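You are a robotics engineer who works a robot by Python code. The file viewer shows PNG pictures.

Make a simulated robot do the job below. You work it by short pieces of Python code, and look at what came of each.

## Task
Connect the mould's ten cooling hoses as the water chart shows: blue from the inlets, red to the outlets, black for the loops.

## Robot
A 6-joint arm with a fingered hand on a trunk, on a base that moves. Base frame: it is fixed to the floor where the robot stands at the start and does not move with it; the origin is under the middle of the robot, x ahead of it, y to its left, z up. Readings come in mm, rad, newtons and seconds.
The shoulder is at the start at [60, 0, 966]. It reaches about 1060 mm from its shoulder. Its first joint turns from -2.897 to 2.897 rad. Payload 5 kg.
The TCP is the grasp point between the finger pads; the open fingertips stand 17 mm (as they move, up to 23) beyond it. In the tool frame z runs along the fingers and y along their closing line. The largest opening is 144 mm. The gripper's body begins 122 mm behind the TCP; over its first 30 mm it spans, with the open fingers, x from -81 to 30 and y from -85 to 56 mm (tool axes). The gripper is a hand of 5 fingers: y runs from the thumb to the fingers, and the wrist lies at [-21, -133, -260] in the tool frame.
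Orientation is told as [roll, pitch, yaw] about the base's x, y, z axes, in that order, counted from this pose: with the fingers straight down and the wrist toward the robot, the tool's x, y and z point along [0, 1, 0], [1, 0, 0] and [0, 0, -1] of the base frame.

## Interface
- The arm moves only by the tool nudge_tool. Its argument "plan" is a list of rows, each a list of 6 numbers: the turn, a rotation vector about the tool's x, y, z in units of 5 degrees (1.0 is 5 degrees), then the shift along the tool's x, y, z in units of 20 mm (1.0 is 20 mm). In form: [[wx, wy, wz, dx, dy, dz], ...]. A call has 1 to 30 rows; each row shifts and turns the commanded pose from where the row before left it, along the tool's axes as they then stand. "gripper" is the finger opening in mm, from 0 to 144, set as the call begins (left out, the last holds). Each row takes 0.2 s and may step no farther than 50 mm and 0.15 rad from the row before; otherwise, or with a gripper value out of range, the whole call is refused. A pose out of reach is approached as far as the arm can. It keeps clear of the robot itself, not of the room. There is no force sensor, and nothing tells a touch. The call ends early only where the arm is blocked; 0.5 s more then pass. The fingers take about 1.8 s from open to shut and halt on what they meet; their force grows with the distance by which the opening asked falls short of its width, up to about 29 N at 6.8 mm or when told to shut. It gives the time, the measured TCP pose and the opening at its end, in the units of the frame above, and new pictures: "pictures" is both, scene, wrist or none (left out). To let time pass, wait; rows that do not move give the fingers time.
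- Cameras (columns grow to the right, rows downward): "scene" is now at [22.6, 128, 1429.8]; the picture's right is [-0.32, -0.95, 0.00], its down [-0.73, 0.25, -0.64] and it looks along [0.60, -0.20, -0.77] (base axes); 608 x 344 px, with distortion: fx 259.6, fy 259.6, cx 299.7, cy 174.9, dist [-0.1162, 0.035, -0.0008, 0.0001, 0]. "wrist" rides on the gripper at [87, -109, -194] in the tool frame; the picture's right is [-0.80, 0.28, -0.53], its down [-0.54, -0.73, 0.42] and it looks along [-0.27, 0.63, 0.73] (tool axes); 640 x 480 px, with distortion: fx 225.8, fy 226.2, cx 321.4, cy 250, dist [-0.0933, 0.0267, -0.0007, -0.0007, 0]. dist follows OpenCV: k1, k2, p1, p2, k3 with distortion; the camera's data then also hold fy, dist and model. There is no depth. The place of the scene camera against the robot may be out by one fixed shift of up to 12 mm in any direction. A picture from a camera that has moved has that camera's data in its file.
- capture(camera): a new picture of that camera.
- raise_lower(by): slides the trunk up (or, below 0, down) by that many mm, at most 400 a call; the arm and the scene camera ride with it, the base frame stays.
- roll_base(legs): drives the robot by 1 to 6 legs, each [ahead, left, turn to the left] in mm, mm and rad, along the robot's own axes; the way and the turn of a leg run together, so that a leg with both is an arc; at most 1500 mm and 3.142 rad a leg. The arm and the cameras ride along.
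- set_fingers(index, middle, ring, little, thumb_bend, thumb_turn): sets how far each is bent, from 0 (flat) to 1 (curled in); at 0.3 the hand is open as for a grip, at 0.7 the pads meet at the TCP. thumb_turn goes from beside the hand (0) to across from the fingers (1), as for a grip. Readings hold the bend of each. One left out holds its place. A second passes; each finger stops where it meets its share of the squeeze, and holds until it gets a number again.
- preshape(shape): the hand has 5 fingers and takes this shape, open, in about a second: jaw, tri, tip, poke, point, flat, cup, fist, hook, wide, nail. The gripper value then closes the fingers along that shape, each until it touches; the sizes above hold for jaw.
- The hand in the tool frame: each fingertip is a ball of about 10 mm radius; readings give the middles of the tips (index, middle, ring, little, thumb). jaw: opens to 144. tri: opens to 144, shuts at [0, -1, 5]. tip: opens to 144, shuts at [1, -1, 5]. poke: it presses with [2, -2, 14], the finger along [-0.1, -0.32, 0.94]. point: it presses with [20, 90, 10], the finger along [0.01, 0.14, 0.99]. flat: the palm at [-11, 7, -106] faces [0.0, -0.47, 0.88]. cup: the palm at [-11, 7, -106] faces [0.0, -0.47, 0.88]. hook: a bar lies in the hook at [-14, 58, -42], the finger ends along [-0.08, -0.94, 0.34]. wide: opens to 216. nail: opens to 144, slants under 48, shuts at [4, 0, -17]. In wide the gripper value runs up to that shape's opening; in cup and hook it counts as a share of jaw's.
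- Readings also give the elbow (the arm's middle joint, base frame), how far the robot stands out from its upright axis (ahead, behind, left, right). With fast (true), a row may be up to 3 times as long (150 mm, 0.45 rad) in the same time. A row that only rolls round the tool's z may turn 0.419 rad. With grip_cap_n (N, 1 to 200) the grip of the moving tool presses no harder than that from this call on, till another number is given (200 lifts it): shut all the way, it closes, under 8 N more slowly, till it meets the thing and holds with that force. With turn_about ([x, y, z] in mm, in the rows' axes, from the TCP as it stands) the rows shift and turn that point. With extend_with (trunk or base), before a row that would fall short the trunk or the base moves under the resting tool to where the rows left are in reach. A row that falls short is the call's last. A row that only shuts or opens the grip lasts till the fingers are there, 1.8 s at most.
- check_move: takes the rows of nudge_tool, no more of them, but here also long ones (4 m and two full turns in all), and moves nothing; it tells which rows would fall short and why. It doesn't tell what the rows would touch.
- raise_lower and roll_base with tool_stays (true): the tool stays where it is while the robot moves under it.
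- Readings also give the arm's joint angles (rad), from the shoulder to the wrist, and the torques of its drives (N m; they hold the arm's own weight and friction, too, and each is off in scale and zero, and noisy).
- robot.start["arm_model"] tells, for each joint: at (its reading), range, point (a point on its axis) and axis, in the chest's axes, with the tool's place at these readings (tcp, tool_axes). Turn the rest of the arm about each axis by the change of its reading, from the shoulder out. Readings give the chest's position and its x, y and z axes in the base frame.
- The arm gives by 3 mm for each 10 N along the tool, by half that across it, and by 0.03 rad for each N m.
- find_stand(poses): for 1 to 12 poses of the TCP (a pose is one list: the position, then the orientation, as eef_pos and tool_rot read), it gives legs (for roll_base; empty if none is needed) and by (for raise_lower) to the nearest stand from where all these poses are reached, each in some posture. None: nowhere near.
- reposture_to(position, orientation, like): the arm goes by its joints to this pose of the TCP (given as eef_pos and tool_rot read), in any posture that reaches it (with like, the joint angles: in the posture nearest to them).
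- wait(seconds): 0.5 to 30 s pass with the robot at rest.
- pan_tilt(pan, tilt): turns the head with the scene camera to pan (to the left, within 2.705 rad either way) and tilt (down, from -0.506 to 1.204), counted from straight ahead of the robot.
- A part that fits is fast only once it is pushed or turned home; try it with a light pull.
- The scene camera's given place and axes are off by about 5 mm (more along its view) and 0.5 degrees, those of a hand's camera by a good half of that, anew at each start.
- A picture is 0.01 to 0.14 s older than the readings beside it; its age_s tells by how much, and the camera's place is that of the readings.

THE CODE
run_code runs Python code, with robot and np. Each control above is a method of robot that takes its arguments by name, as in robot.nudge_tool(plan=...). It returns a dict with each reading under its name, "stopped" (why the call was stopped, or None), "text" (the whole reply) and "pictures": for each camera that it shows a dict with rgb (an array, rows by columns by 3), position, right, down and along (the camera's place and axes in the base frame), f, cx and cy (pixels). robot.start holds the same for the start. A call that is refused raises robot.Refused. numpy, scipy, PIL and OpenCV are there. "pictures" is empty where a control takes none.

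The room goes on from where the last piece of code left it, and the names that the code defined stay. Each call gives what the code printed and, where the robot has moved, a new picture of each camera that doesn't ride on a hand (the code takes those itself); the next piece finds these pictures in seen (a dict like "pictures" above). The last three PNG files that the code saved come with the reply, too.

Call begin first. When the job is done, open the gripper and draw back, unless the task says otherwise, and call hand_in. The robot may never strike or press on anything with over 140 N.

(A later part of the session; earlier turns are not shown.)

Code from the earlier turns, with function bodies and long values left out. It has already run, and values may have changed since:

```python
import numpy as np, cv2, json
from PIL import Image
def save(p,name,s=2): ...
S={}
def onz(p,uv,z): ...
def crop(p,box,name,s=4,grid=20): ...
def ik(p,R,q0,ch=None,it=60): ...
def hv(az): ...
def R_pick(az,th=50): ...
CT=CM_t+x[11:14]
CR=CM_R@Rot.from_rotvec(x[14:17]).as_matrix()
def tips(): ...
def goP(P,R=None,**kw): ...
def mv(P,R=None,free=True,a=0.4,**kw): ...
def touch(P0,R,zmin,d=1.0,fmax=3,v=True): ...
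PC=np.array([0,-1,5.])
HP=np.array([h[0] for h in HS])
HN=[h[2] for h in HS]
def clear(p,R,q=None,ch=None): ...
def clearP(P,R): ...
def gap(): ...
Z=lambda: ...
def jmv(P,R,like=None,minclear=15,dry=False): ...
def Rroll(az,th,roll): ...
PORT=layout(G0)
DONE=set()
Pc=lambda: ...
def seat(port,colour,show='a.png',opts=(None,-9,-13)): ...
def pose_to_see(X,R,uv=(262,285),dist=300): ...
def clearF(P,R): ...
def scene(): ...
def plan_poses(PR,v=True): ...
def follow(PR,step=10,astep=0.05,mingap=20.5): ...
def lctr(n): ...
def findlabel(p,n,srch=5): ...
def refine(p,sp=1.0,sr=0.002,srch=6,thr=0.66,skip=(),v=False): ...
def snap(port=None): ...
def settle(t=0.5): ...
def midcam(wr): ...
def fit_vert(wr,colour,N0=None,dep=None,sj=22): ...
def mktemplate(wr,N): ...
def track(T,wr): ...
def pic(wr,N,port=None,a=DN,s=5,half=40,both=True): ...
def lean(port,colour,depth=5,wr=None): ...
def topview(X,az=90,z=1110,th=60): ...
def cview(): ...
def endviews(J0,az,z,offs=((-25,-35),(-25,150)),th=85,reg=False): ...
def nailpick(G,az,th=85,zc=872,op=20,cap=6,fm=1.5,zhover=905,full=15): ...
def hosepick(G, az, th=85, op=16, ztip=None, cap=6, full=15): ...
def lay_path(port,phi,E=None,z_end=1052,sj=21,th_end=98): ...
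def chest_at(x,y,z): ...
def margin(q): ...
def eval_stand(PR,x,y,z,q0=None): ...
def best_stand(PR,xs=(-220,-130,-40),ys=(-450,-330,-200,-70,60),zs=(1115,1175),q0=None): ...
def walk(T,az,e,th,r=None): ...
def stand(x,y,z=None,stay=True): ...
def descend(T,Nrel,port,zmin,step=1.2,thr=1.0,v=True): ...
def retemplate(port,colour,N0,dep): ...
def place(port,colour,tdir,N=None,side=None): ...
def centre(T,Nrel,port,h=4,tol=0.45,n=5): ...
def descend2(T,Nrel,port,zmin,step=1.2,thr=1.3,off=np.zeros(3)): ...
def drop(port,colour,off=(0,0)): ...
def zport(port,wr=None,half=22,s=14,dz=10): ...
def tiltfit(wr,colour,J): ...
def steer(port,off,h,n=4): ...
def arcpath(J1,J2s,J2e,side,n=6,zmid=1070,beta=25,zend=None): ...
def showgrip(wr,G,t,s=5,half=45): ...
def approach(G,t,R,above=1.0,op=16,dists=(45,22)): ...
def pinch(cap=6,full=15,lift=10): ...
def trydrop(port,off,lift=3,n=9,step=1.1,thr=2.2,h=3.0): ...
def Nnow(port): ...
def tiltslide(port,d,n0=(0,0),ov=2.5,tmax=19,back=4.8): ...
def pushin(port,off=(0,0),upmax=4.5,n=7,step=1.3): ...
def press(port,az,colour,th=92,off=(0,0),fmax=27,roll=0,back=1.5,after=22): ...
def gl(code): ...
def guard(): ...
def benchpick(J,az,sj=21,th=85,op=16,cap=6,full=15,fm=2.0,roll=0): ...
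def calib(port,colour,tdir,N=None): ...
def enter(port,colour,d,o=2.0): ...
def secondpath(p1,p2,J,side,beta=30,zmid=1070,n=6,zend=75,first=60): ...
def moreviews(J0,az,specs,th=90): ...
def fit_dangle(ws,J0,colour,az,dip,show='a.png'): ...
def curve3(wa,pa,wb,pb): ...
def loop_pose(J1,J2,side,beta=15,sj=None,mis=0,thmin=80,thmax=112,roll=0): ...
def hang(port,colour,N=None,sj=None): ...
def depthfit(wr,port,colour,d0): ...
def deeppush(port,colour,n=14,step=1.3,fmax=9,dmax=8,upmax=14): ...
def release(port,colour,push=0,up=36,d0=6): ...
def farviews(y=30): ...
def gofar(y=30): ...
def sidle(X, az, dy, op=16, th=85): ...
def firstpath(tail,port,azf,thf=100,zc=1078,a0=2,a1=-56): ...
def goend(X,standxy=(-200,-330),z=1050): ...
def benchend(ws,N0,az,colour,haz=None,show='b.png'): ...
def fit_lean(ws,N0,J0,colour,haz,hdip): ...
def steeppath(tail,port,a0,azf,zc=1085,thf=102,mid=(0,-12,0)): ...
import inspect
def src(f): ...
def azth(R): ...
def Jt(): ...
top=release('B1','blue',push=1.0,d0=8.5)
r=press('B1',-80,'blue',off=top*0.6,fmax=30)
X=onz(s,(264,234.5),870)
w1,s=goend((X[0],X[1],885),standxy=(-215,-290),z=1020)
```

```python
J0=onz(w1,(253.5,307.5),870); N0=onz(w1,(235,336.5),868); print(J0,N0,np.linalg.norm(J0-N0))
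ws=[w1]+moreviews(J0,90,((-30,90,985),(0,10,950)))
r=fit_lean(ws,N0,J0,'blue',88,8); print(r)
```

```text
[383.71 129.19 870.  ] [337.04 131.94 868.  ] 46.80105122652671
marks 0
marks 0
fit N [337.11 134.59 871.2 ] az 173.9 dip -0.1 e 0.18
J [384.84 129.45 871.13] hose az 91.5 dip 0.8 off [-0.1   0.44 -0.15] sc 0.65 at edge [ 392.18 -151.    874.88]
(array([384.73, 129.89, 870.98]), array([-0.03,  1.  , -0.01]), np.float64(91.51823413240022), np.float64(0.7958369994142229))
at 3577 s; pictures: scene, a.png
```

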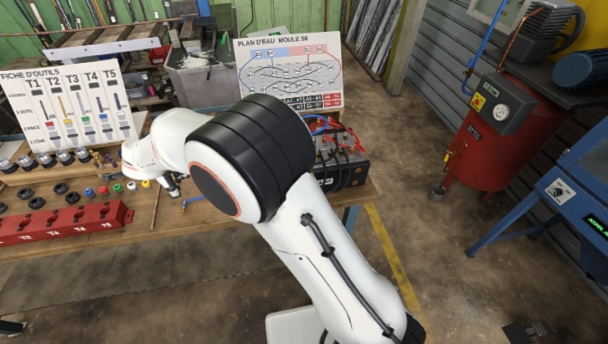

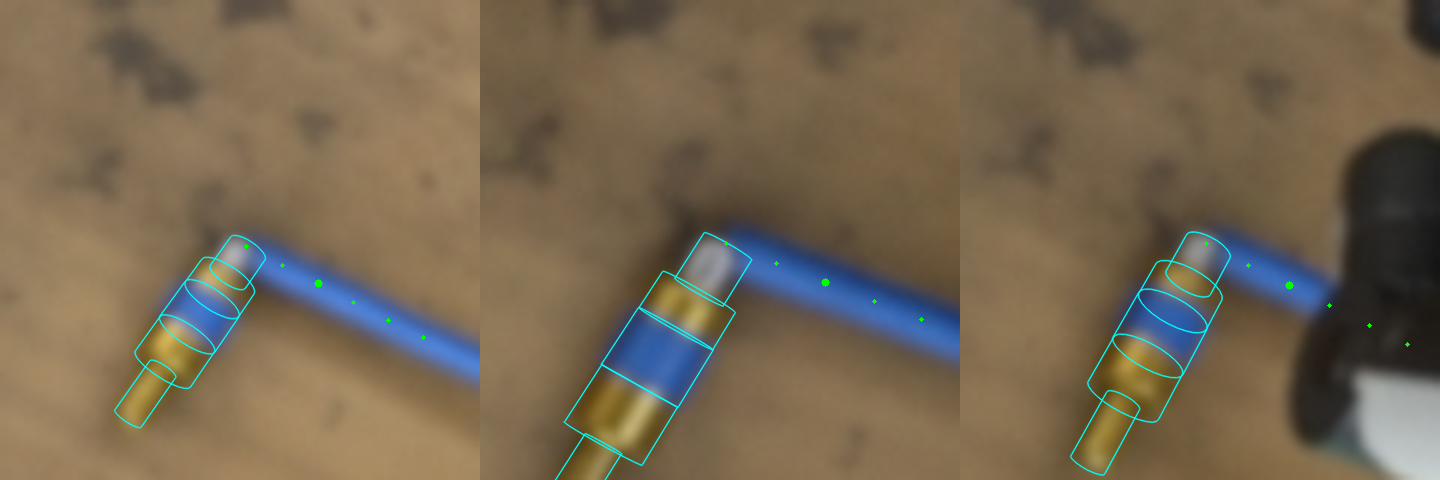

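```python
J,t,az,dip=r; J=J.copy(); J[2]=869.5
S['sj']=13
R=Rroll(az,85,-4); Pq=np.r_[(J-21*hv(az))[:2],0.]
print(clearP(Pq+[0,0,872],R),clearF(Pq+[0,0,872],R))
Lr=secondpath('B1','E2',J,-1,beta=34,zmid=1095,first=70)
for l in Lr: print(l[0],azth(l[1]),np.round(l[2:],1))
mv(Pq+[0,0,927],R,astep=0.08); mv(Pq+[0,0,897],R); mv(Pq+[0,0,883],R)
Lt=touch(Pq+[0,0,878],R,873,fmax=3,v=True); i0=Z()
goP(Pc()+8*hv(az),step=2,quiet=True); settle(); i1=Z()
Image.fromarray(np.hstack([i0,i1])).save('a.png')
```

```text
((24.7, 'bench', 'thumb'), array([-0.72,  0.57,  1.86, -1.49,  0.45,  1.85]), np.float64(0.0)) (np.float64(-0.5), 'bench')
[387.67 120.85 980.35] (np.float64(108.0), np.float64(112.0), np.float64(0.0)) [108.   40.5]
[ 389.83  115.35 1084.21] (np.float64(113.7), np.float64(104.5), np.float64(0.0)) [113.7  14.5]
[ 475.73   81.75 1098.09] (np.float64(111.0), np.float64(99.3), np.float64(0.0)) [111.    9.3]
[ 539.65   27.03 1099.05] (np.float64(101.2), np.float64(103.7), np.float64(0.0)) [101.2  13.7]
[ 578.86  -39.83 1099.81] (np.float64(90.4), np.float64(107.3), np.float64(-0.0)) [90.4 17.3]
[ 592.5  -109.52 1100.43] (np.float64(78.8), np.float64(110.2), np.float64(0.0)) [78.8 20.2]
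[ 582.84 -173.42 1100.96] (np.float64(66.5), np.float64(112.0), np.float64(0.0)) [66.5 22.8]
[ 557.19 -225.16 1054.11] (np.float64(66.0), np.float64(112.0), np.float64(0.0)) [66. 32.]
877:878.3/-0.1N 876:875.8/-0.4N 875:874.9/-1.0N 874:873.8/-0.1N 873:873.9/-0.3N
at 3586 s; pictures: scene, a.png
```

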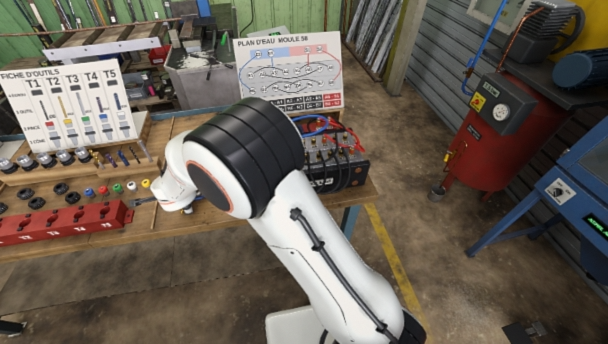

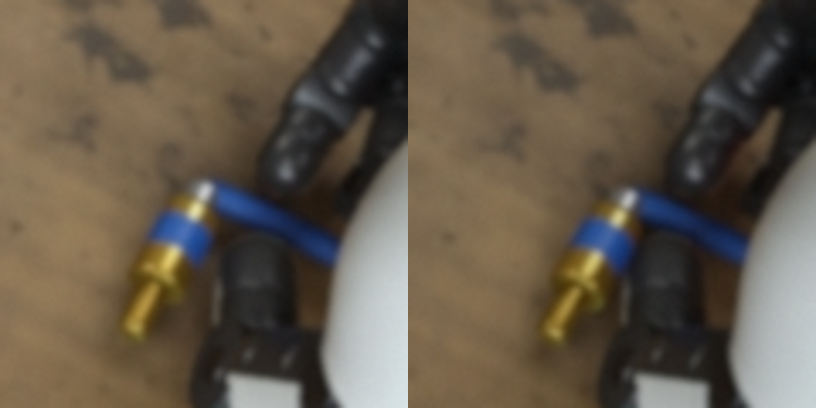

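```python
goP(Pc()+2.5*hv(az),step=2,quiet=True); P=Pc().copy()
Lt=touch(np.r_[P[:2],874.],R,869,fmax=2.2,v=True)
pinch(lift=9)
print(tips()[0]-PC, tips()[4]-PC)
```

```text
873:872.4/0.4N 872:871.8/0.5N 871:871.8/0.8N 870:871.4/2.4N
gap 26.9 -> 24.6
[ 1.3 10.6  1.5] [ -0.5 -13.8  -1. ]
at 3596 s; pictures: scene, a.png
```

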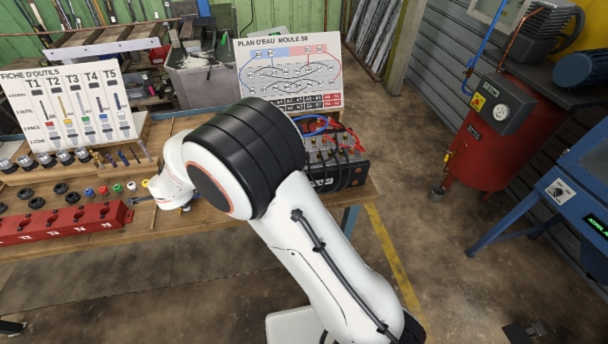

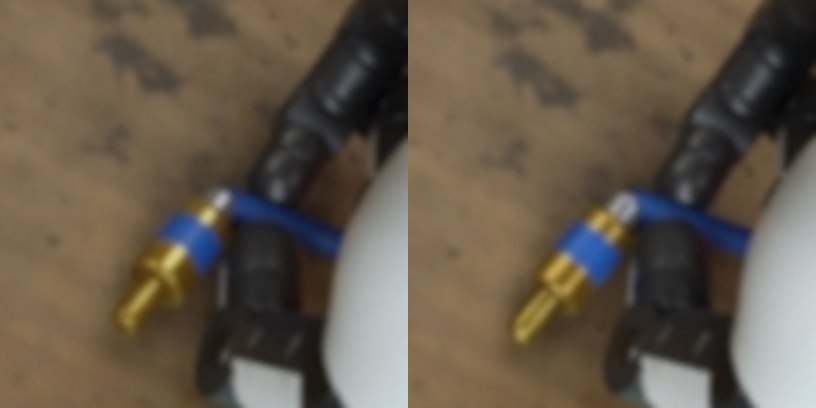

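```python
Pe=PORT['E2']+np.array([0,0,88.])-11.5*hv(72)
PR2=[(np.array([385.3,133,921.]),Rroll(93,86,-3)),(np.array([385.5,143,985.]),Rroll(97,92,-1)),(np.array([388,127,1072.]),R_pick(107,101))]+[l[:2] for l in Lr[2:-1]]+[(Pe,R_pick(72,111))]
plan_poses(PR2)
follow(PR2[:5],astep=0.04)
print(gap())
s=scene(); crop(s,(150,60,390,220),'a.png',s=5,grid=20)
w=cview(); save(w,'b.png',2)
```

```text
[385. 133. 921.] [-0.75  0.52  1.78 -1.17  0.51  1.47] 0.000 0.16 (74.8, 'bench', 'thumb') (np.float64(48.8), 'bench')
[386. 143. 985.] [-0.77  0.47  1.65 -0.94  0.71  0.99] 0.000 0.18 (140.7, 'collets', 'idx') (np.float64(112.4), 'bench')
[ 388.  127. 1072.] [-0.77  0.39  1.55 -0.86  0.9   0.53] 0.000 0.16 (188.8, 'drills', 'idx') (np.float64(186.6), 'drills')
[ 476.   82. 1098.] [-0.59  0.47  1.36 -0.61  0.85  0.16] 0.000 0.10 (194.1, 'drills', 'idx') (np.float64(189.7), 'drills')
[ 540.   27. 1099.] [-0.52  0.6   1.17 -0.78  1.    0.21] 0.000 0.07 (210.8, 'plateB', 'thumb') (np.float64(192.5), 'plateB')
[ 579.  -40. 1100.] [-0.45  0.69  1.02 -0.92  1.16  0.25] 0.000 0.06 (157.1, 'wchart', 'idx') (np.float64(151.7), 'plateB')
[ 593. -110. 1100.] [-0.39  0.74  0.94 -1.05  1.32  0.29] 0.000 0.06 (121.3, 'wchart', 'idx') (np.float64(128.5), 'plateB')
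[ 583. -173. 1101.] [-0.34  0.75  0.94 -1.15  1.47  0.36] 0.000 0.05 (128.8, 'wchart', 'idx') (np.float64(117.9), 'manifold')
[ 558. -226. 1059.] [-0.26  0.58  1.32 -1.07  1.13  0.5 ] 0.000 0.15 (101.9, 'mould', 'thumb') (np.float64(75.2), 'manifold')
18 None
24.593698379869586
at 3608 s; pictures: scene, a.png, b.png
```

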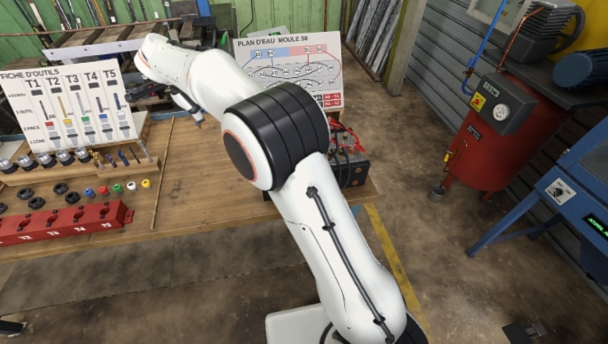

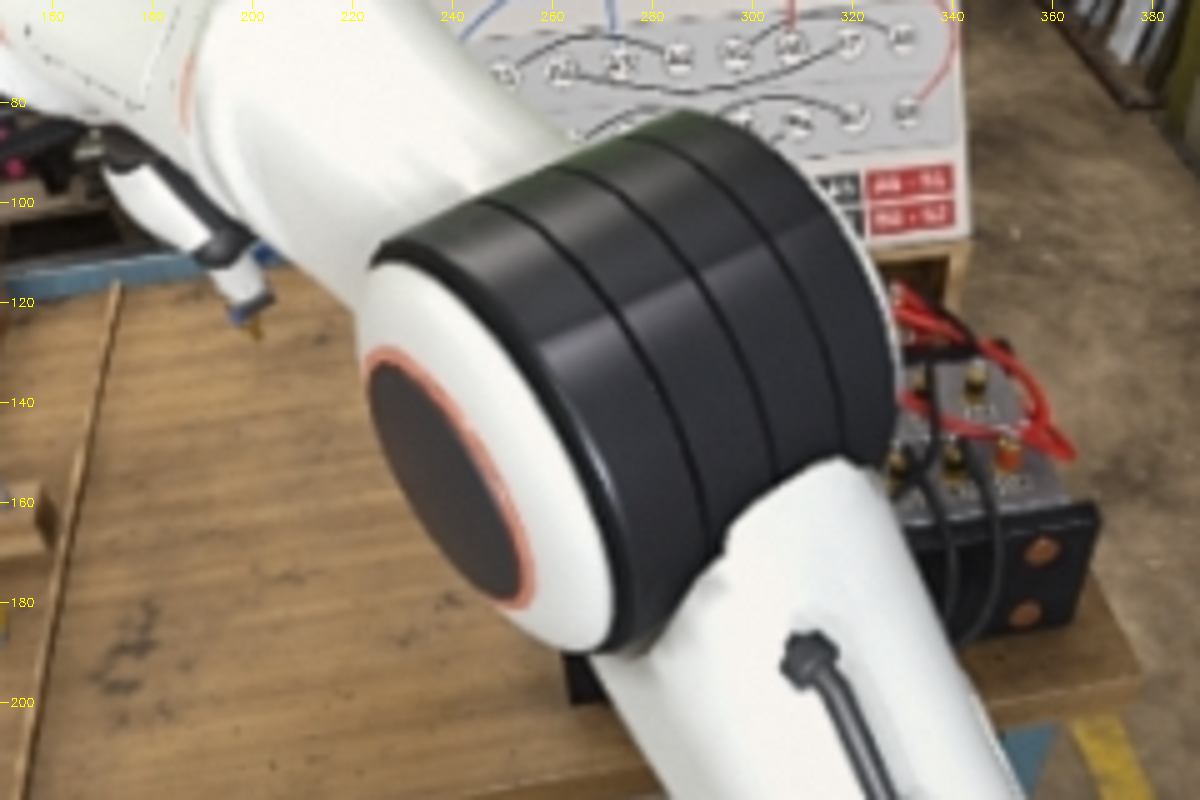

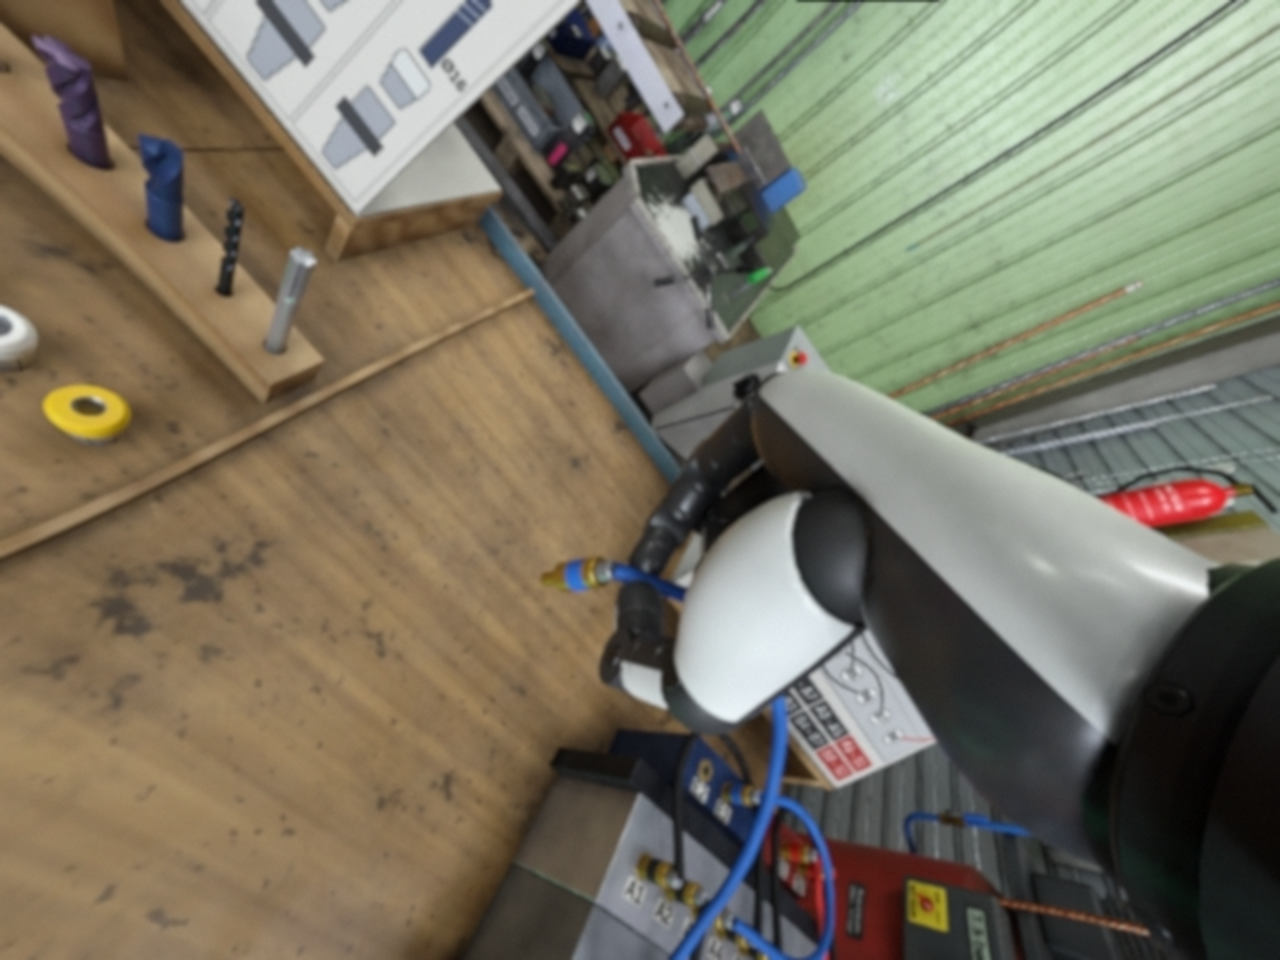

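```python
follow(PR2[5:],astep=0.04)
settle(3)
w=cview(); save(w,'a.png',2)
N=hang('E2','blue')
```

```text
marks 1 nose [-1.31 -0.28 29.16] e 0.22 swivel-tips [ 3.19  9.84 -9.37] tilt [-0.19  0.12  0.  ] cam [-63.92 155.   223.13] gap 24.6
at 3625 s; pictures: scene, a.png, b.png
```

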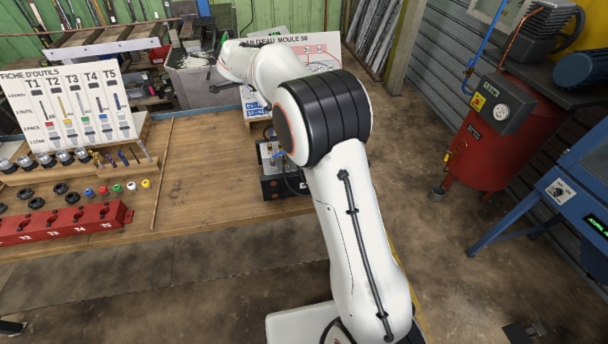

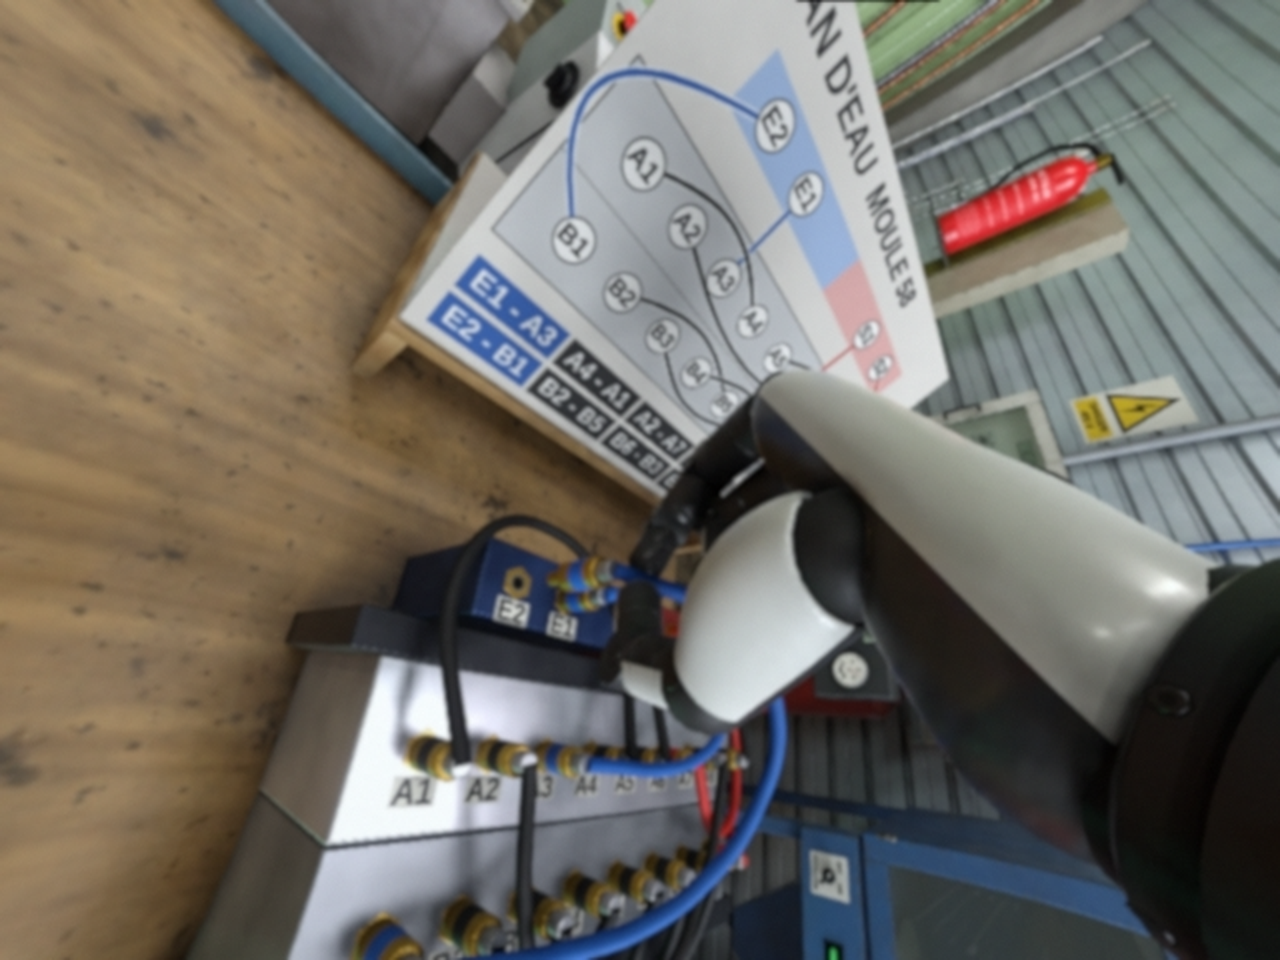

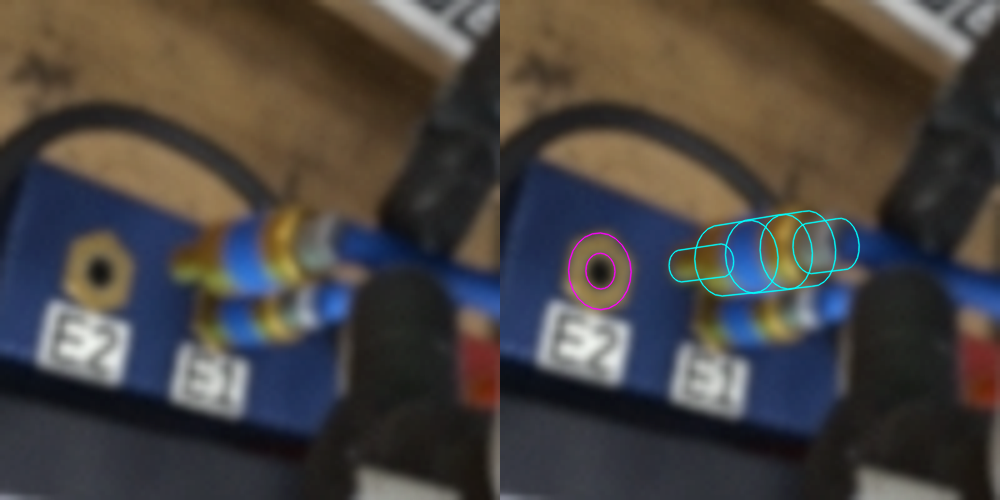

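```python
calib('E2','blue',(11,6),N)
Image.fromarray(np.hstack(S['ims'])).save('b.png')
```

```text
marks 1 at [9.72 4.96 7.09] e 0.25 swivel-tips [ 2.97  9.18 -9.64] gap 24.6
   7.1:-0.2/-0.4 5.4:-0.0/-0.2 5.3:-0.2/-0.4 3.1:-0.3/-0.1 2.4:-0.3/-0.1 1.2:0.1/-0.3 0.6:-0.2/-0.6 0.4:-0.2/-0.0 -2.5:-0.2/-0.6 -2.8:0.1/-0.1 -3.5:0.5/-0.2 -4.1:1.1/-0.2
touch at -2.8
at 3641 s; pictures: scene, b.png
```

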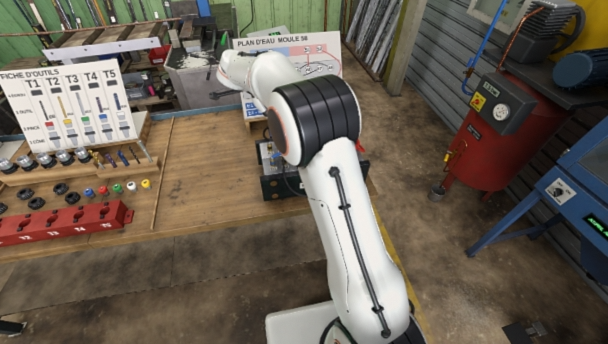

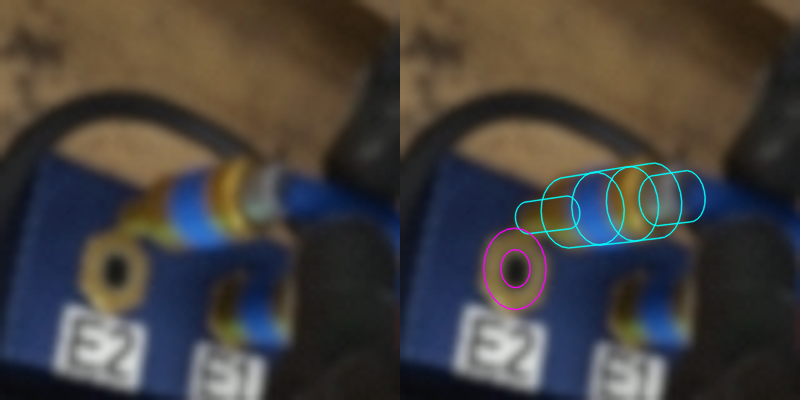

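```python
dep=enter('E2','blue',(-0.38,0.92),o=0.3)
print(dep)
wr=snap('E2'); i0=zport('E2',wr,half=24,s=14,dz=16)[0]
Image.fromarray(i0).save('c.png')
```

```text
steer [9.16 7.63 4.57] 0
steer [ 0.58 -0.13  3.33] 3
   0.9:-0.2/0.6 -0.8:0.4/0.6 -1.6:0.2/0.5 -2.6:0.5/0.5 -3.4:0.8/0.5 -3.9:0.9/0.4 -5.5:1.3/0.5 -6.3:1.5/0.5 -6.4:1.4/0.5 -7.0:1.9/0.4 -7.8:2.3/0.4
E2 first depth 6.0 xy [-1.67 -1.18]
5.988852509012617
at 3656 s; pictures: scene, b.png, c.png
```

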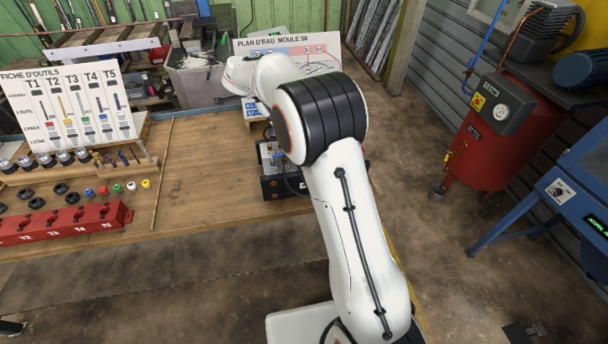

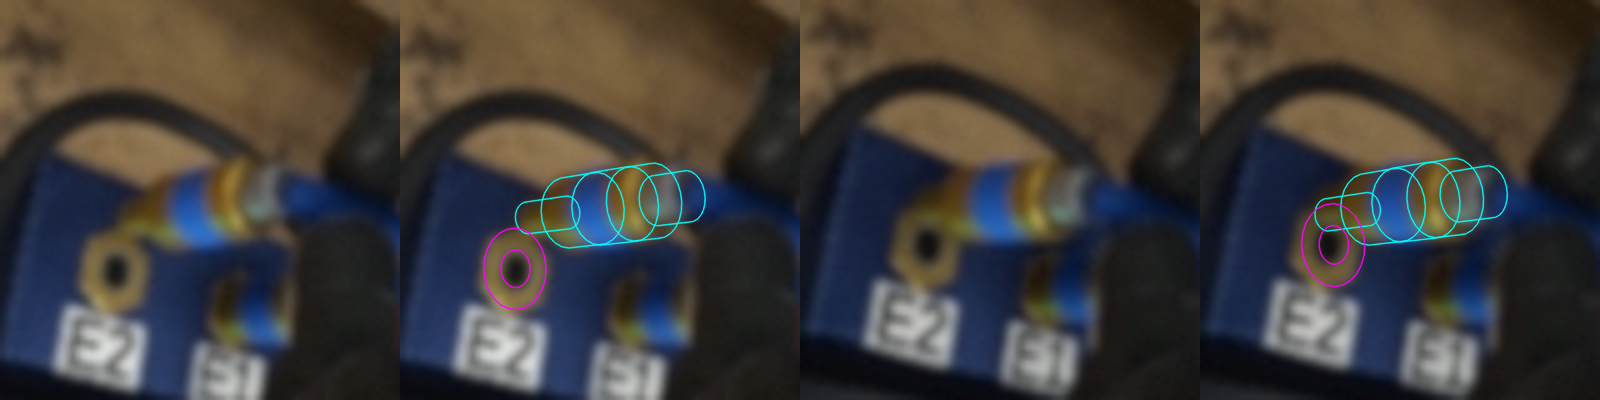

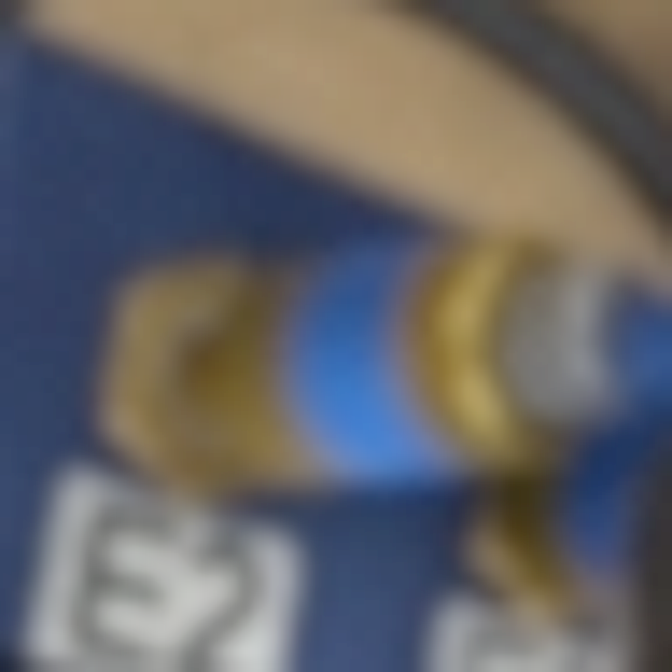

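```python
r=deeppush('E2','blue',n=8,fmax=9,dmax=9.3,upmax=8)
print(r)
```

```text
N [ 0.2  -0.2  -9.35] depth 7.6 ac 0.8 e 0.24 tips [ -2.81 -12.46  45.84] F [ 0.8  0.2 -1.3] gap 24.7
N [ 0.13 -0.08 -9.86] depth 7.6 ac 0.7 e 0.24 tips [ -2.75 -12.38  45.44] F [ 0.1  0.3 -0.3] gap 24.7
N [ -0.89   0.25 -10.94] depth 9.2 ac 1.7 e 0.24 tips [ -3.38 -11.5   44.73] F [0.1 0.3 1.3] gap 24.4
N [  0.06  -0.4  -10.54] depth 7.5 ac 0.9 e 0.24 tips [ -2.43 -12.15  45.13] F [-0.8  0.4  2.1] gap 24.4
N [  0.16  -0.35 -13.34] depth 10.2 ac 0.5 e 0.25 tips [ -2.25 -11.83  42.05] F [0.  0.  2.3] gap 24.4
10.235681851753682
at 3659 s; pictures: scene, a.png
```

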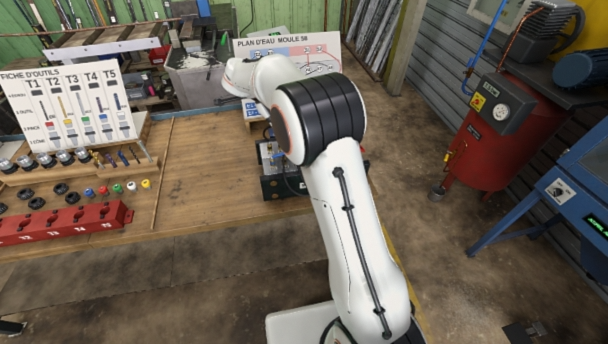

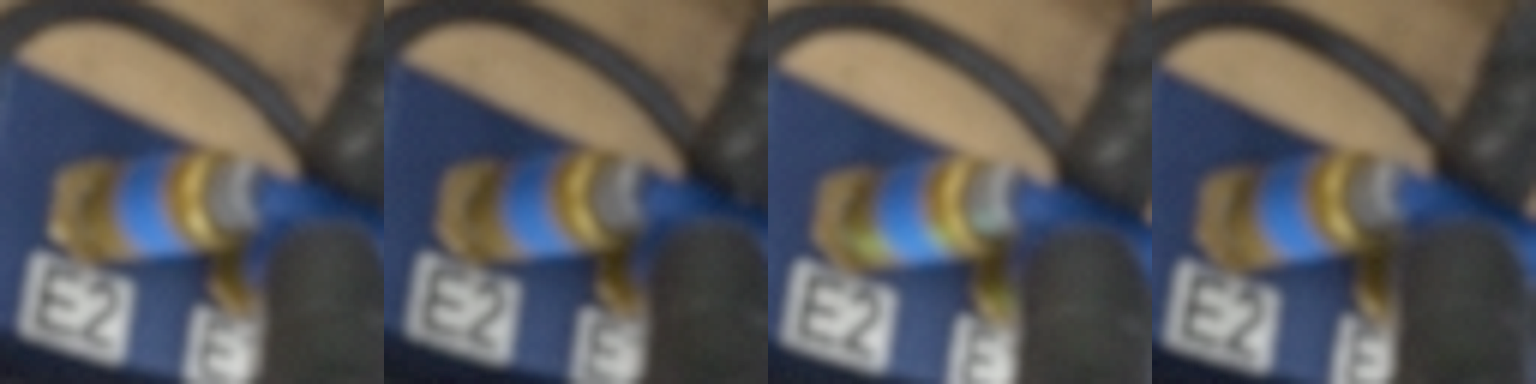

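```python
top=release('E2','blue',push=2.0,d0=9.5)
print(top)
```

```text
depth/ac/e [10.52 -1.35  0.26]
lean: top at [ 0.58  1.28 38.47] e 0.28
[0.58 1.28]
at 3670 s; pictures: scene, a.png
```

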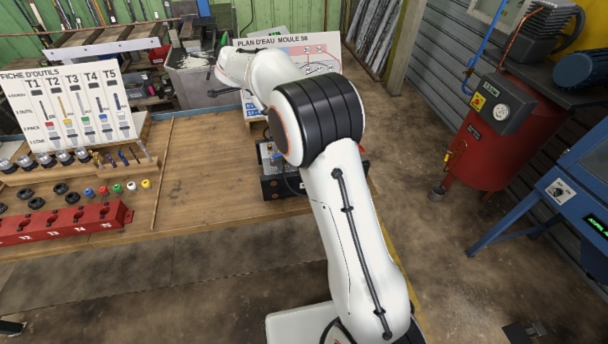

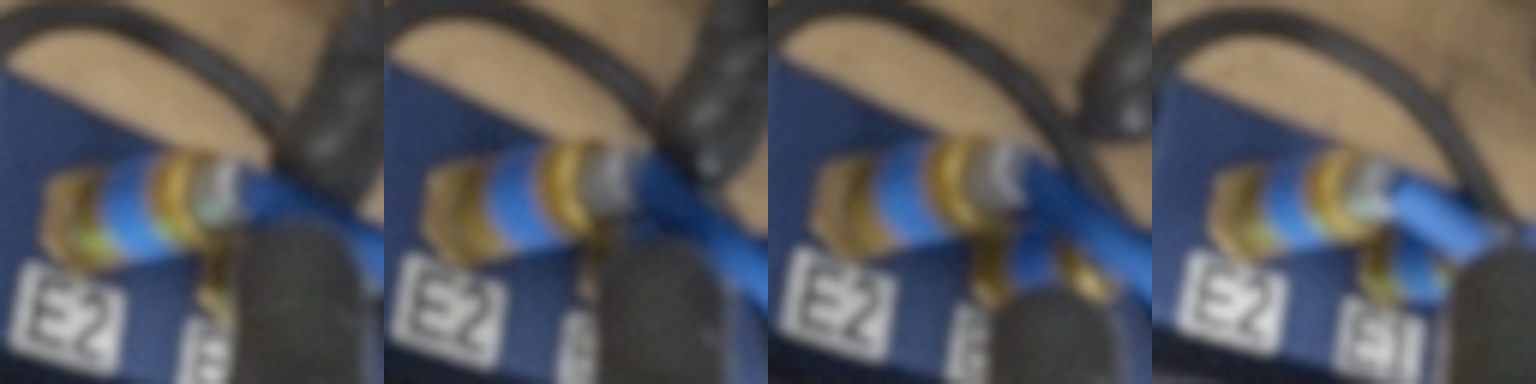

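```python
r=press('E2',74,'blue',th=95,off=top*0.6,fmax=30)
print(r)
```

```text
E2 press 59.3/0 57.3/-1 55.4/-0 52.7/-0 51.6/2 52.4/4 51.9/5 49.6/8 49.7/10 49.3/13 49.0/15 46.4/17 47.5/17 44.4/16 44.3/19 44.0/22 43.9/24 43.8/26 43.8/30 F [-4.19 -2.2  30.28] xy [-0.03 -0.2 ] gap 14.3
E2 depth 14.8 e 0.22
14.803407908284393
at 3690 s; pictures: scene, a.png
```

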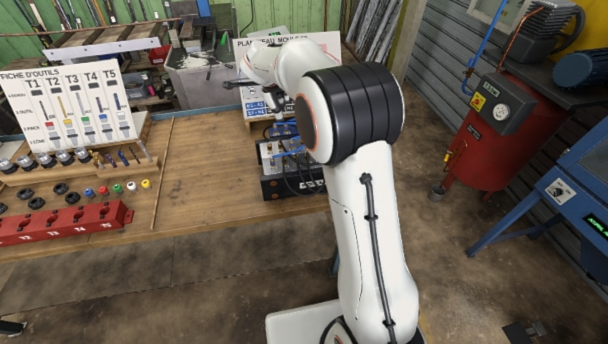

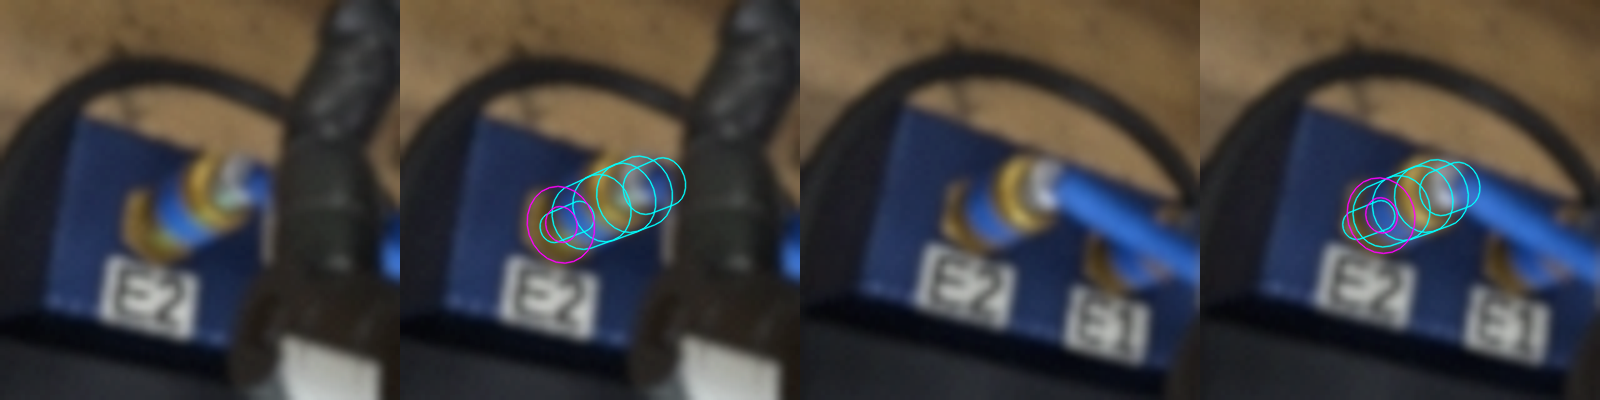

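```python
DONE.add('E2'); print(sorted(DONE),len(DONE))
mv(Pc()+[-5,10,85],R_pick(70,90))
mv(np.array([490,-330,1150.]),R_pick(20,85),astep=0.1)
w=cview(); save(w,'a.png',2)
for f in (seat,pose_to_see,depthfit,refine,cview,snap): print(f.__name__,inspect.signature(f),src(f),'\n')
```

```text
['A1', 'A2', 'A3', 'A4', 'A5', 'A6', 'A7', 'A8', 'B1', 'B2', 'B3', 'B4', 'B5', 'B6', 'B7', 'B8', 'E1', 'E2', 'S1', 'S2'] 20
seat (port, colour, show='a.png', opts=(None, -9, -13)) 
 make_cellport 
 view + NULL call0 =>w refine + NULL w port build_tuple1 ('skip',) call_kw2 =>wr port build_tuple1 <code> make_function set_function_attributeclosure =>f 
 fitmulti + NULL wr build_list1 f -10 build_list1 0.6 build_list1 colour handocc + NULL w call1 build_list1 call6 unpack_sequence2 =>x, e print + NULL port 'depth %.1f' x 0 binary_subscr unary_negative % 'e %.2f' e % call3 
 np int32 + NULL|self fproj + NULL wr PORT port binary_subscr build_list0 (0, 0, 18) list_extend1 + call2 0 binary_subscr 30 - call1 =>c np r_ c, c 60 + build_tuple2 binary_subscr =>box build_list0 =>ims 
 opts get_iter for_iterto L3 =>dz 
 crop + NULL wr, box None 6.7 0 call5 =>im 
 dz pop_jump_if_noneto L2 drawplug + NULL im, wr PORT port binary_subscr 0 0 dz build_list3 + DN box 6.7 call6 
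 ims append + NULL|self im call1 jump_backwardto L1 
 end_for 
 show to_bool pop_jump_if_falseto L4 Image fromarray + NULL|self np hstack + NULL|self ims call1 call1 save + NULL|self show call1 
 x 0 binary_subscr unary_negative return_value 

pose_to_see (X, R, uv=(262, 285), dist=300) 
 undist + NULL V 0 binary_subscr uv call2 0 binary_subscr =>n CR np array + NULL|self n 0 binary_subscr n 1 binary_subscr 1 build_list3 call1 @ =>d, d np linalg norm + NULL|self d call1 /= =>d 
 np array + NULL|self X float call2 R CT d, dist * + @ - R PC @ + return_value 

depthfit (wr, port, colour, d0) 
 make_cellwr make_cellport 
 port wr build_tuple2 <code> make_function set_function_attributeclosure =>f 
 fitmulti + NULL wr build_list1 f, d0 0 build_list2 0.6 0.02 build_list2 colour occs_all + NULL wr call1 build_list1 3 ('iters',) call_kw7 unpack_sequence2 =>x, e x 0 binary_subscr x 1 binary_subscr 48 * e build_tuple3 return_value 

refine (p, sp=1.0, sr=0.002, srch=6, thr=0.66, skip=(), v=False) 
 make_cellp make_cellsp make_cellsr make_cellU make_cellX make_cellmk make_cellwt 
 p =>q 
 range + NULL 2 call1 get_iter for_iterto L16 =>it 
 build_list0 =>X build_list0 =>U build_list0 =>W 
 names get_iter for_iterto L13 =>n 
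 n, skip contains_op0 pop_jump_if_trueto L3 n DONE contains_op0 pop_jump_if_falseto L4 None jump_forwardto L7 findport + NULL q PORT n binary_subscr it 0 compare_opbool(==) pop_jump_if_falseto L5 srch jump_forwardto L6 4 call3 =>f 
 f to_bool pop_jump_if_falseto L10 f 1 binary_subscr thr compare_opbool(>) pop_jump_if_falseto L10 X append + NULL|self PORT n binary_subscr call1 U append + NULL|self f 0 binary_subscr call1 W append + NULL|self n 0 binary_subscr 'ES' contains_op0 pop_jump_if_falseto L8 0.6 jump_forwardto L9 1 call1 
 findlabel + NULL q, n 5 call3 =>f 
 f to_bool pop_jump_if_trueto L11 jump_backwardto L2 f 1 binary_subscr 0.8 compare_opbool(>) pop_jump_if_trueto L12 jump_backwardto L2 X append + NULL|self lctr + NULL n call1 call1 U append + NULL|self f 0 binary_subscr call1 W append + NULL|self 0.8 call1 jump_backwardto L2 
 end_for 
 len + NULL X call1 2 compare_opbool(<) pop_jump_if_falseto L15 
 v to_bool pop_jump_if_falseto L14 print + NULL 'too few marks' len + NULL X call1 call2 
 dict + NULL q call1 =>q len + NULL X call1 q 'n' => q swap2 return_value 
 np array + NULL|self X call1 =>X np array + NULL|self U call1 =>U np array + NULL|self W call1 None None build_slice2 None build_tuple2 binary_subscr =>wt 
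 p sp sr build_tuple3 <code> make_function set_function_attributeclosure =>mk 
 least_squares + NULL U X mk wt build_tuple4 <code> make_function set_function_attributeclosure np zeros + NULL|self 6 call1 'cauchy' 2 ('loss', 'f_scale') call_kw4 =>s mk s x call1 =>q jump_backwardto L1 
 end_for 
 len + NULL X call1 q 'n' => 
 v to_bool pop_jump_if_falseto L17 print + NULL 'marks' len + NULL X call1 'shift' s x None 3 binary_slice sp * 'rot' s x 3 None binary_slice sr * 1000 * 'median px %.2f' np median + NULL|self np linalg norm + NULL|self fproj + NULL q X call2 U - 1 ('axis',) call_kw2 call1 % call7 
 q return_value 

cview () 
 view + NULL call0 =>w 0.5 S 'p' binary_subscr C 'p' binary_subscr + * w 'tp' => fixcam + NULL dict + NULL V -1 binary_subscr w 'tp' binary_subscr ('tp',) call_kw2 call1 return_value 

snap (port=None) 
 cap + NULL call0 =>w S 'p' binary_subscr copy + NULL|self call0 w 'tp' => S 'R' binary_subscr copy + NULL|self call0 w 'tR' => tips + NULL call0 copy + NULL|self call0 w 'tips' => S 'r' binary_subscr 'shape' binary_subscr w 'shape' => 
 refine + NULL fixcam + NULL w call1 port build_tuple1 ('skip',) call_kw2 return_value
at 3694 s; pictures: scene, a.png
```

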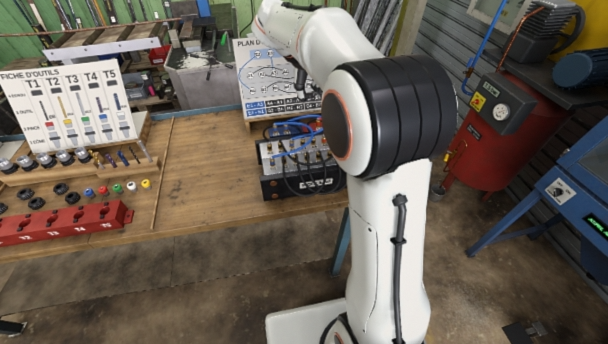

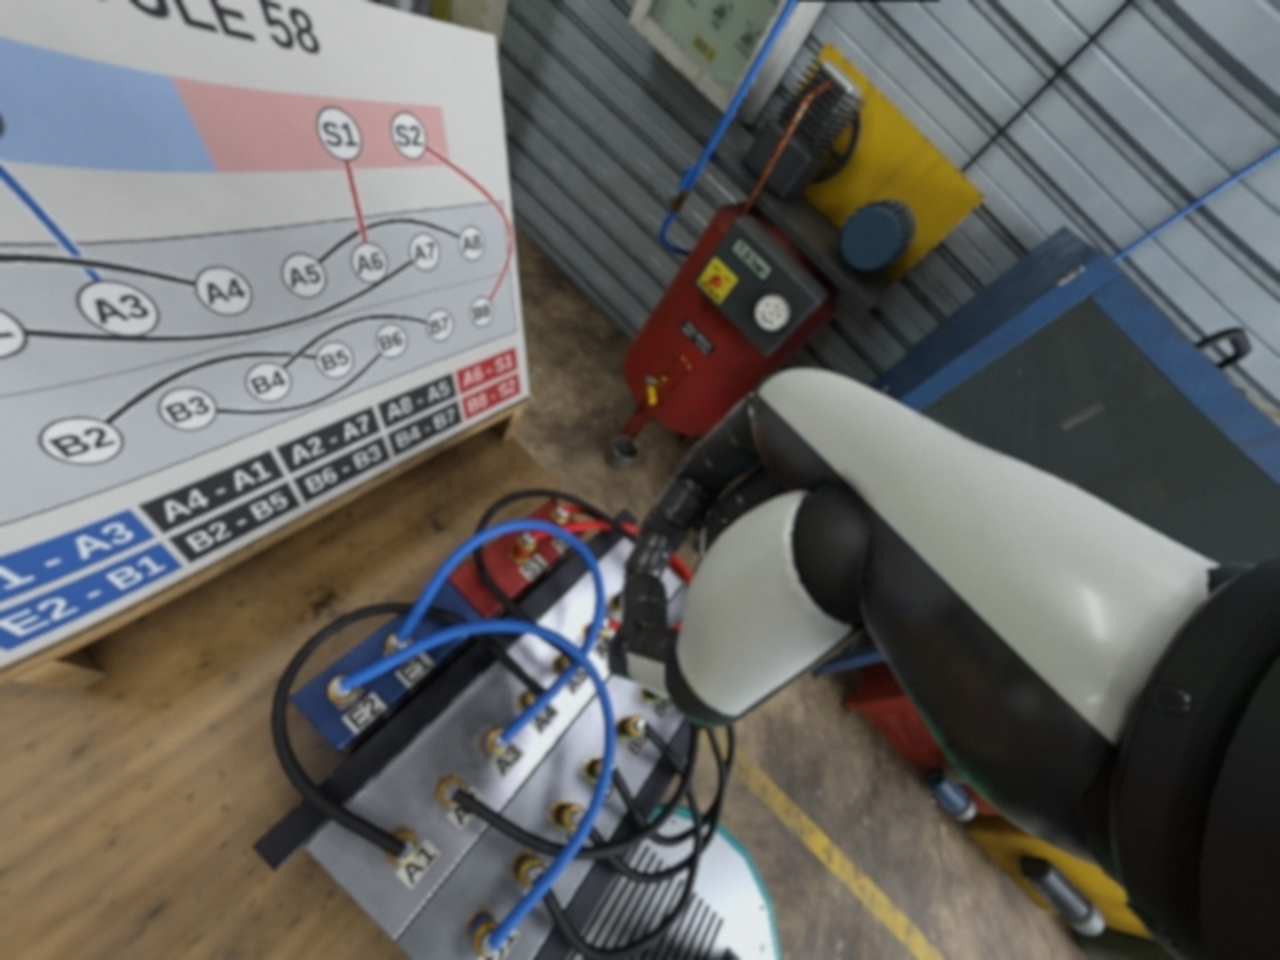

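```python
print(src(clear)); print(src(eval_stand)); print(src(margin)); print(src(jmv)); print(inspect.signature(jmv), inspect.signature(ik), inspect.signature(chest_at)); print(HP.shape, np.unique(HN))
print(CT,CR)
```

```text
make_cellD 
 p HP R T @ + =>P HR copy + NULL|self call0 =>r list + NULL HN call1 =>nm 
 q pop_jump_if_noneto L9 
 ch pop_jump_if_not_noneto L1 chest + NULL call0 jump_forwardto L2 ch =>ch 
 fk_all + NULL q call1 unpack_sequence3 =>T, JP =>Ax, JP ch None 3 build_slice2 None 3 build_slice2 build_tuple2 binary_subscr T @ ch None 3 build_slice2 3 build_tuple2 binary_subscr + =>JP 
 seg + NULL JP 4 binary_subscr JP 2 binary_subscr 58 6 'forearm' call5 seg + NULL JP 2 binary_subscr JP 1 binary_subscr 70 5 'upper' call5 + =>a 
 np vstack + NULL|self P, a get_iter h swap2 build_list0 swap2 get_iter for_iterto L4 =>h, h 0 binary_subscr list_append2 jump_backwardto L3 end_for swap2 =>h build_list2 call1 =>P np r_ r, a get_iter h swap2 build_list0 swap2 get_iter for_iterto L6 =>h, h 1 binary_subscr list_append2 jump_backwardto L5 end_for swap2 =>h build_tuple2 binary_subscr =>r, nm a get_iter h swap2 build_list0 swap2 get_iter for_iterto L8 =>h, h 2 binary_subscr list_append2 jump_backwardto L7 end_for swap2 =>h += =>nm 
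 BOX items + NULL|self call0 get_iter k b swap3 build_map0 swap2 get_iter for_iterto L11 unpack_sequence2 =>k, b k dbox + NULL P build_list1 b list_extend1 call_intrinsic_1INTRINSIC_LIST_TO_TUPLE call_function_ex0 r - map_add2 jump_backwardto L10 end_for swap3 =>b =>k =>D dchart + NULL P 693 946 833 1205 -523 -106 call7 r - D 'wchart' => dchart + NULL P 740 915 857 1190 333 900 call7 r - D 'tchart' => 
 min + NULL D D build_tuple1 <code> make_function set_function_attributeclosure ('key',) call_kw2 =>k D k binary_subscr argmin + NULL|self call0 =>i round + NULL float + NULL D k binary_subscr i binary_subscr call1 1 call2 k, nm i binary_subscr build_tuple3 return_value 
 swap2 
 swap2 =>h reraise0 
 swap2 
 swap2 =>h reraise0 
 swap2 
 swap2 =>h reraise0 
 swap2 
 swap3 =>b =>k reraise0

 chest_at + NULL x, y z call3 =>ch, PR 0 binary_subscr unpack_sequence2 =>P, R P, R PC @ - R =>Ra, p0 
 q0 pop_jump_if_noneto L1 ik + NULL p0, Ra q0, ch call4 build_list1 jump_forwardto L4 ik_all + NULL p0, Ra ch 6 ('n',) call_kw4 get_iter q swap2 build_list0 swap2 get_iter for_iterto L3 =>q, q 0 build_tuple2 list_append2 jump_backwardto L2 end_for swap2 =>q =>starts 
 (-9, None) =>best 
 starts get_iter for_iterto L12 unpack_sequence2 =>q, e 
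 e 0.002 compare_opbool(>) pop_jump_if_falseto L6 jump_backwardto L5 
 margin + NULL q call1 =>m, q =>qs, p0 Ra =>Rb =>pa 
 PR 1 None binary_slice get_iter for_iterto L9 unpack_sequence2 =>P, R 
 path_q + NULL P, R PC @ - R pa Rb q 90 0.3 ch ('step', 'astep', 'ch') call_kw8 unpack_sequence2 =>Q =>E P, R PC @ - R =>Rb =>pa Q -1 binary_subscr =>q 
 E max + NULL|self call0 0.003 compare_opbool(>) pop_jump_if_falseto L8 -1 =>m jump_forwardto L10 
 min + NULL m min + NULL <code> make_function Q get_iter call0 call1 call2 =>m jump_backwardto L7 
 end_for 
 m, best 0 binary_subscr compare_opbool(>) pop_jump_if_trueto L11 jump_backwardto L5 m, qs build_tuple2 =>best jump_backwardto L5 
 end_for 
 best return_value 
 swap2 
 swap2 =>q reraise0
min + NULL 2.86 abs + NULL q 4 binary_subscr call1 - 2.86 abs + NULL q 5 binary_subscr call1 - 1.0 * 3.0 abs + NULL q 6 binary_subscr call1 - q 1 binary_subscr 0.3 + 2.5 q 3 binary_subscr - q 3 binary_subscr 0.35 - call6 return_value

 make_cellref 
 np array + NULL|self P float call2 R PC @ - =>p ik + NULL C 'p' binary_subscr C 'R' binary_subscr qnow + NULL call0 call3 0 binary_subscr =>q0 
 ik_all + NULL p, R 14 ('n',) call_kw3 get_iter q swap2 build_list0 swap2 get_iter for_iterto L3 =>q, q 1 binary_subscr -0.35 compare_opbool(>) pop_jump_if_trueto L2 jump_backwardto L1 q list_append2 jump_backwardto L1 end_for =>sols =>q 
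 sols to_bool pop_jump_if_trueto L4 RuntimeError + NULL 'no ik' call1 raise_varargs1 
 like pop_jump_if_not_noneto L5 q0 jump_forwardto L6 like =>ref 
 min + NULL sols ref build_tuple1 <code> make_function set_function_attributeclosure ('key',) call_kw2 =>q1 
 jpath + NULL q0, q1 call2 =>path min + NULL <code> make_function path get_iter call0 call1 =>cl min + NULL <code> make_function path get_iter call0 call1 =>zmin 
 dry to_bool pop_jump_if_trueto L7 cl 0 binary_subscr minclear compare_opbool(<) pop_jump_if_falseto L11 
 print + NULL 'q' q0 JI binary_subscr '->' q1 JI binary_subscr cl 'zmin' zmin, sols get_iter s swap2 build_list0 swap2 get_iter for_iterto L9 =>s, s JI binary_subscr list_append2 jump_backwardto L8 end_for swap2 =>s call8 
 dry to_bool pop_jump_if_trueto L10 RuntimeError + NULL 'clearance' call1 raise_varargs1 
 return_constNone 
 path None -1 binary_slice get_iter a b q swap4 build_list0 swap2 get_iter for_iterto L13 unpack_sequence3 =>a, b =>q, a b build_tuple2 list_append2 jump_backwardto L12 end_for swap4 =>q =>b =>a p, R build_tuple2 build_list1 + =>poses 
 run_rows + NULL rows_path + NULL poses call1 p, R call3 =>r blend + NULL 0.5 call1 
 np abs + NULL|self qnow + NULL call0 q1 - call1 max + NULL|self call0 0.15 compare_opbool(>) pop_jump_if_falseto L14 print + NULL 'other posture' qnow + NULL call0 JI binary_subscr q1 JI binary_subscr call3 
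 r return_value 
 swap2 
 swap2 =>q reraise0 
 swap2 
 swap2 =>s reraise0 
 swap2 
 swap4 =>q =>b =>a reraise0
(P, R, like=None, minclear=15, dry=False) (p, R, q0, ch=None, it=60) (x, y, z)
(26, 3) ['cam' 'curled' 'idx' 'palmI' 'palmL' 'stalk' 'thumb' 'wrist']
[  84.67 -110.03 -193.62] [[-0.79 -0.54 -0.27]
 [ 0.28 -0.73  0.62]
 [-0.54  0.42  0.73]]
at 3694 s; pictures: none, as the robot has not moved
```

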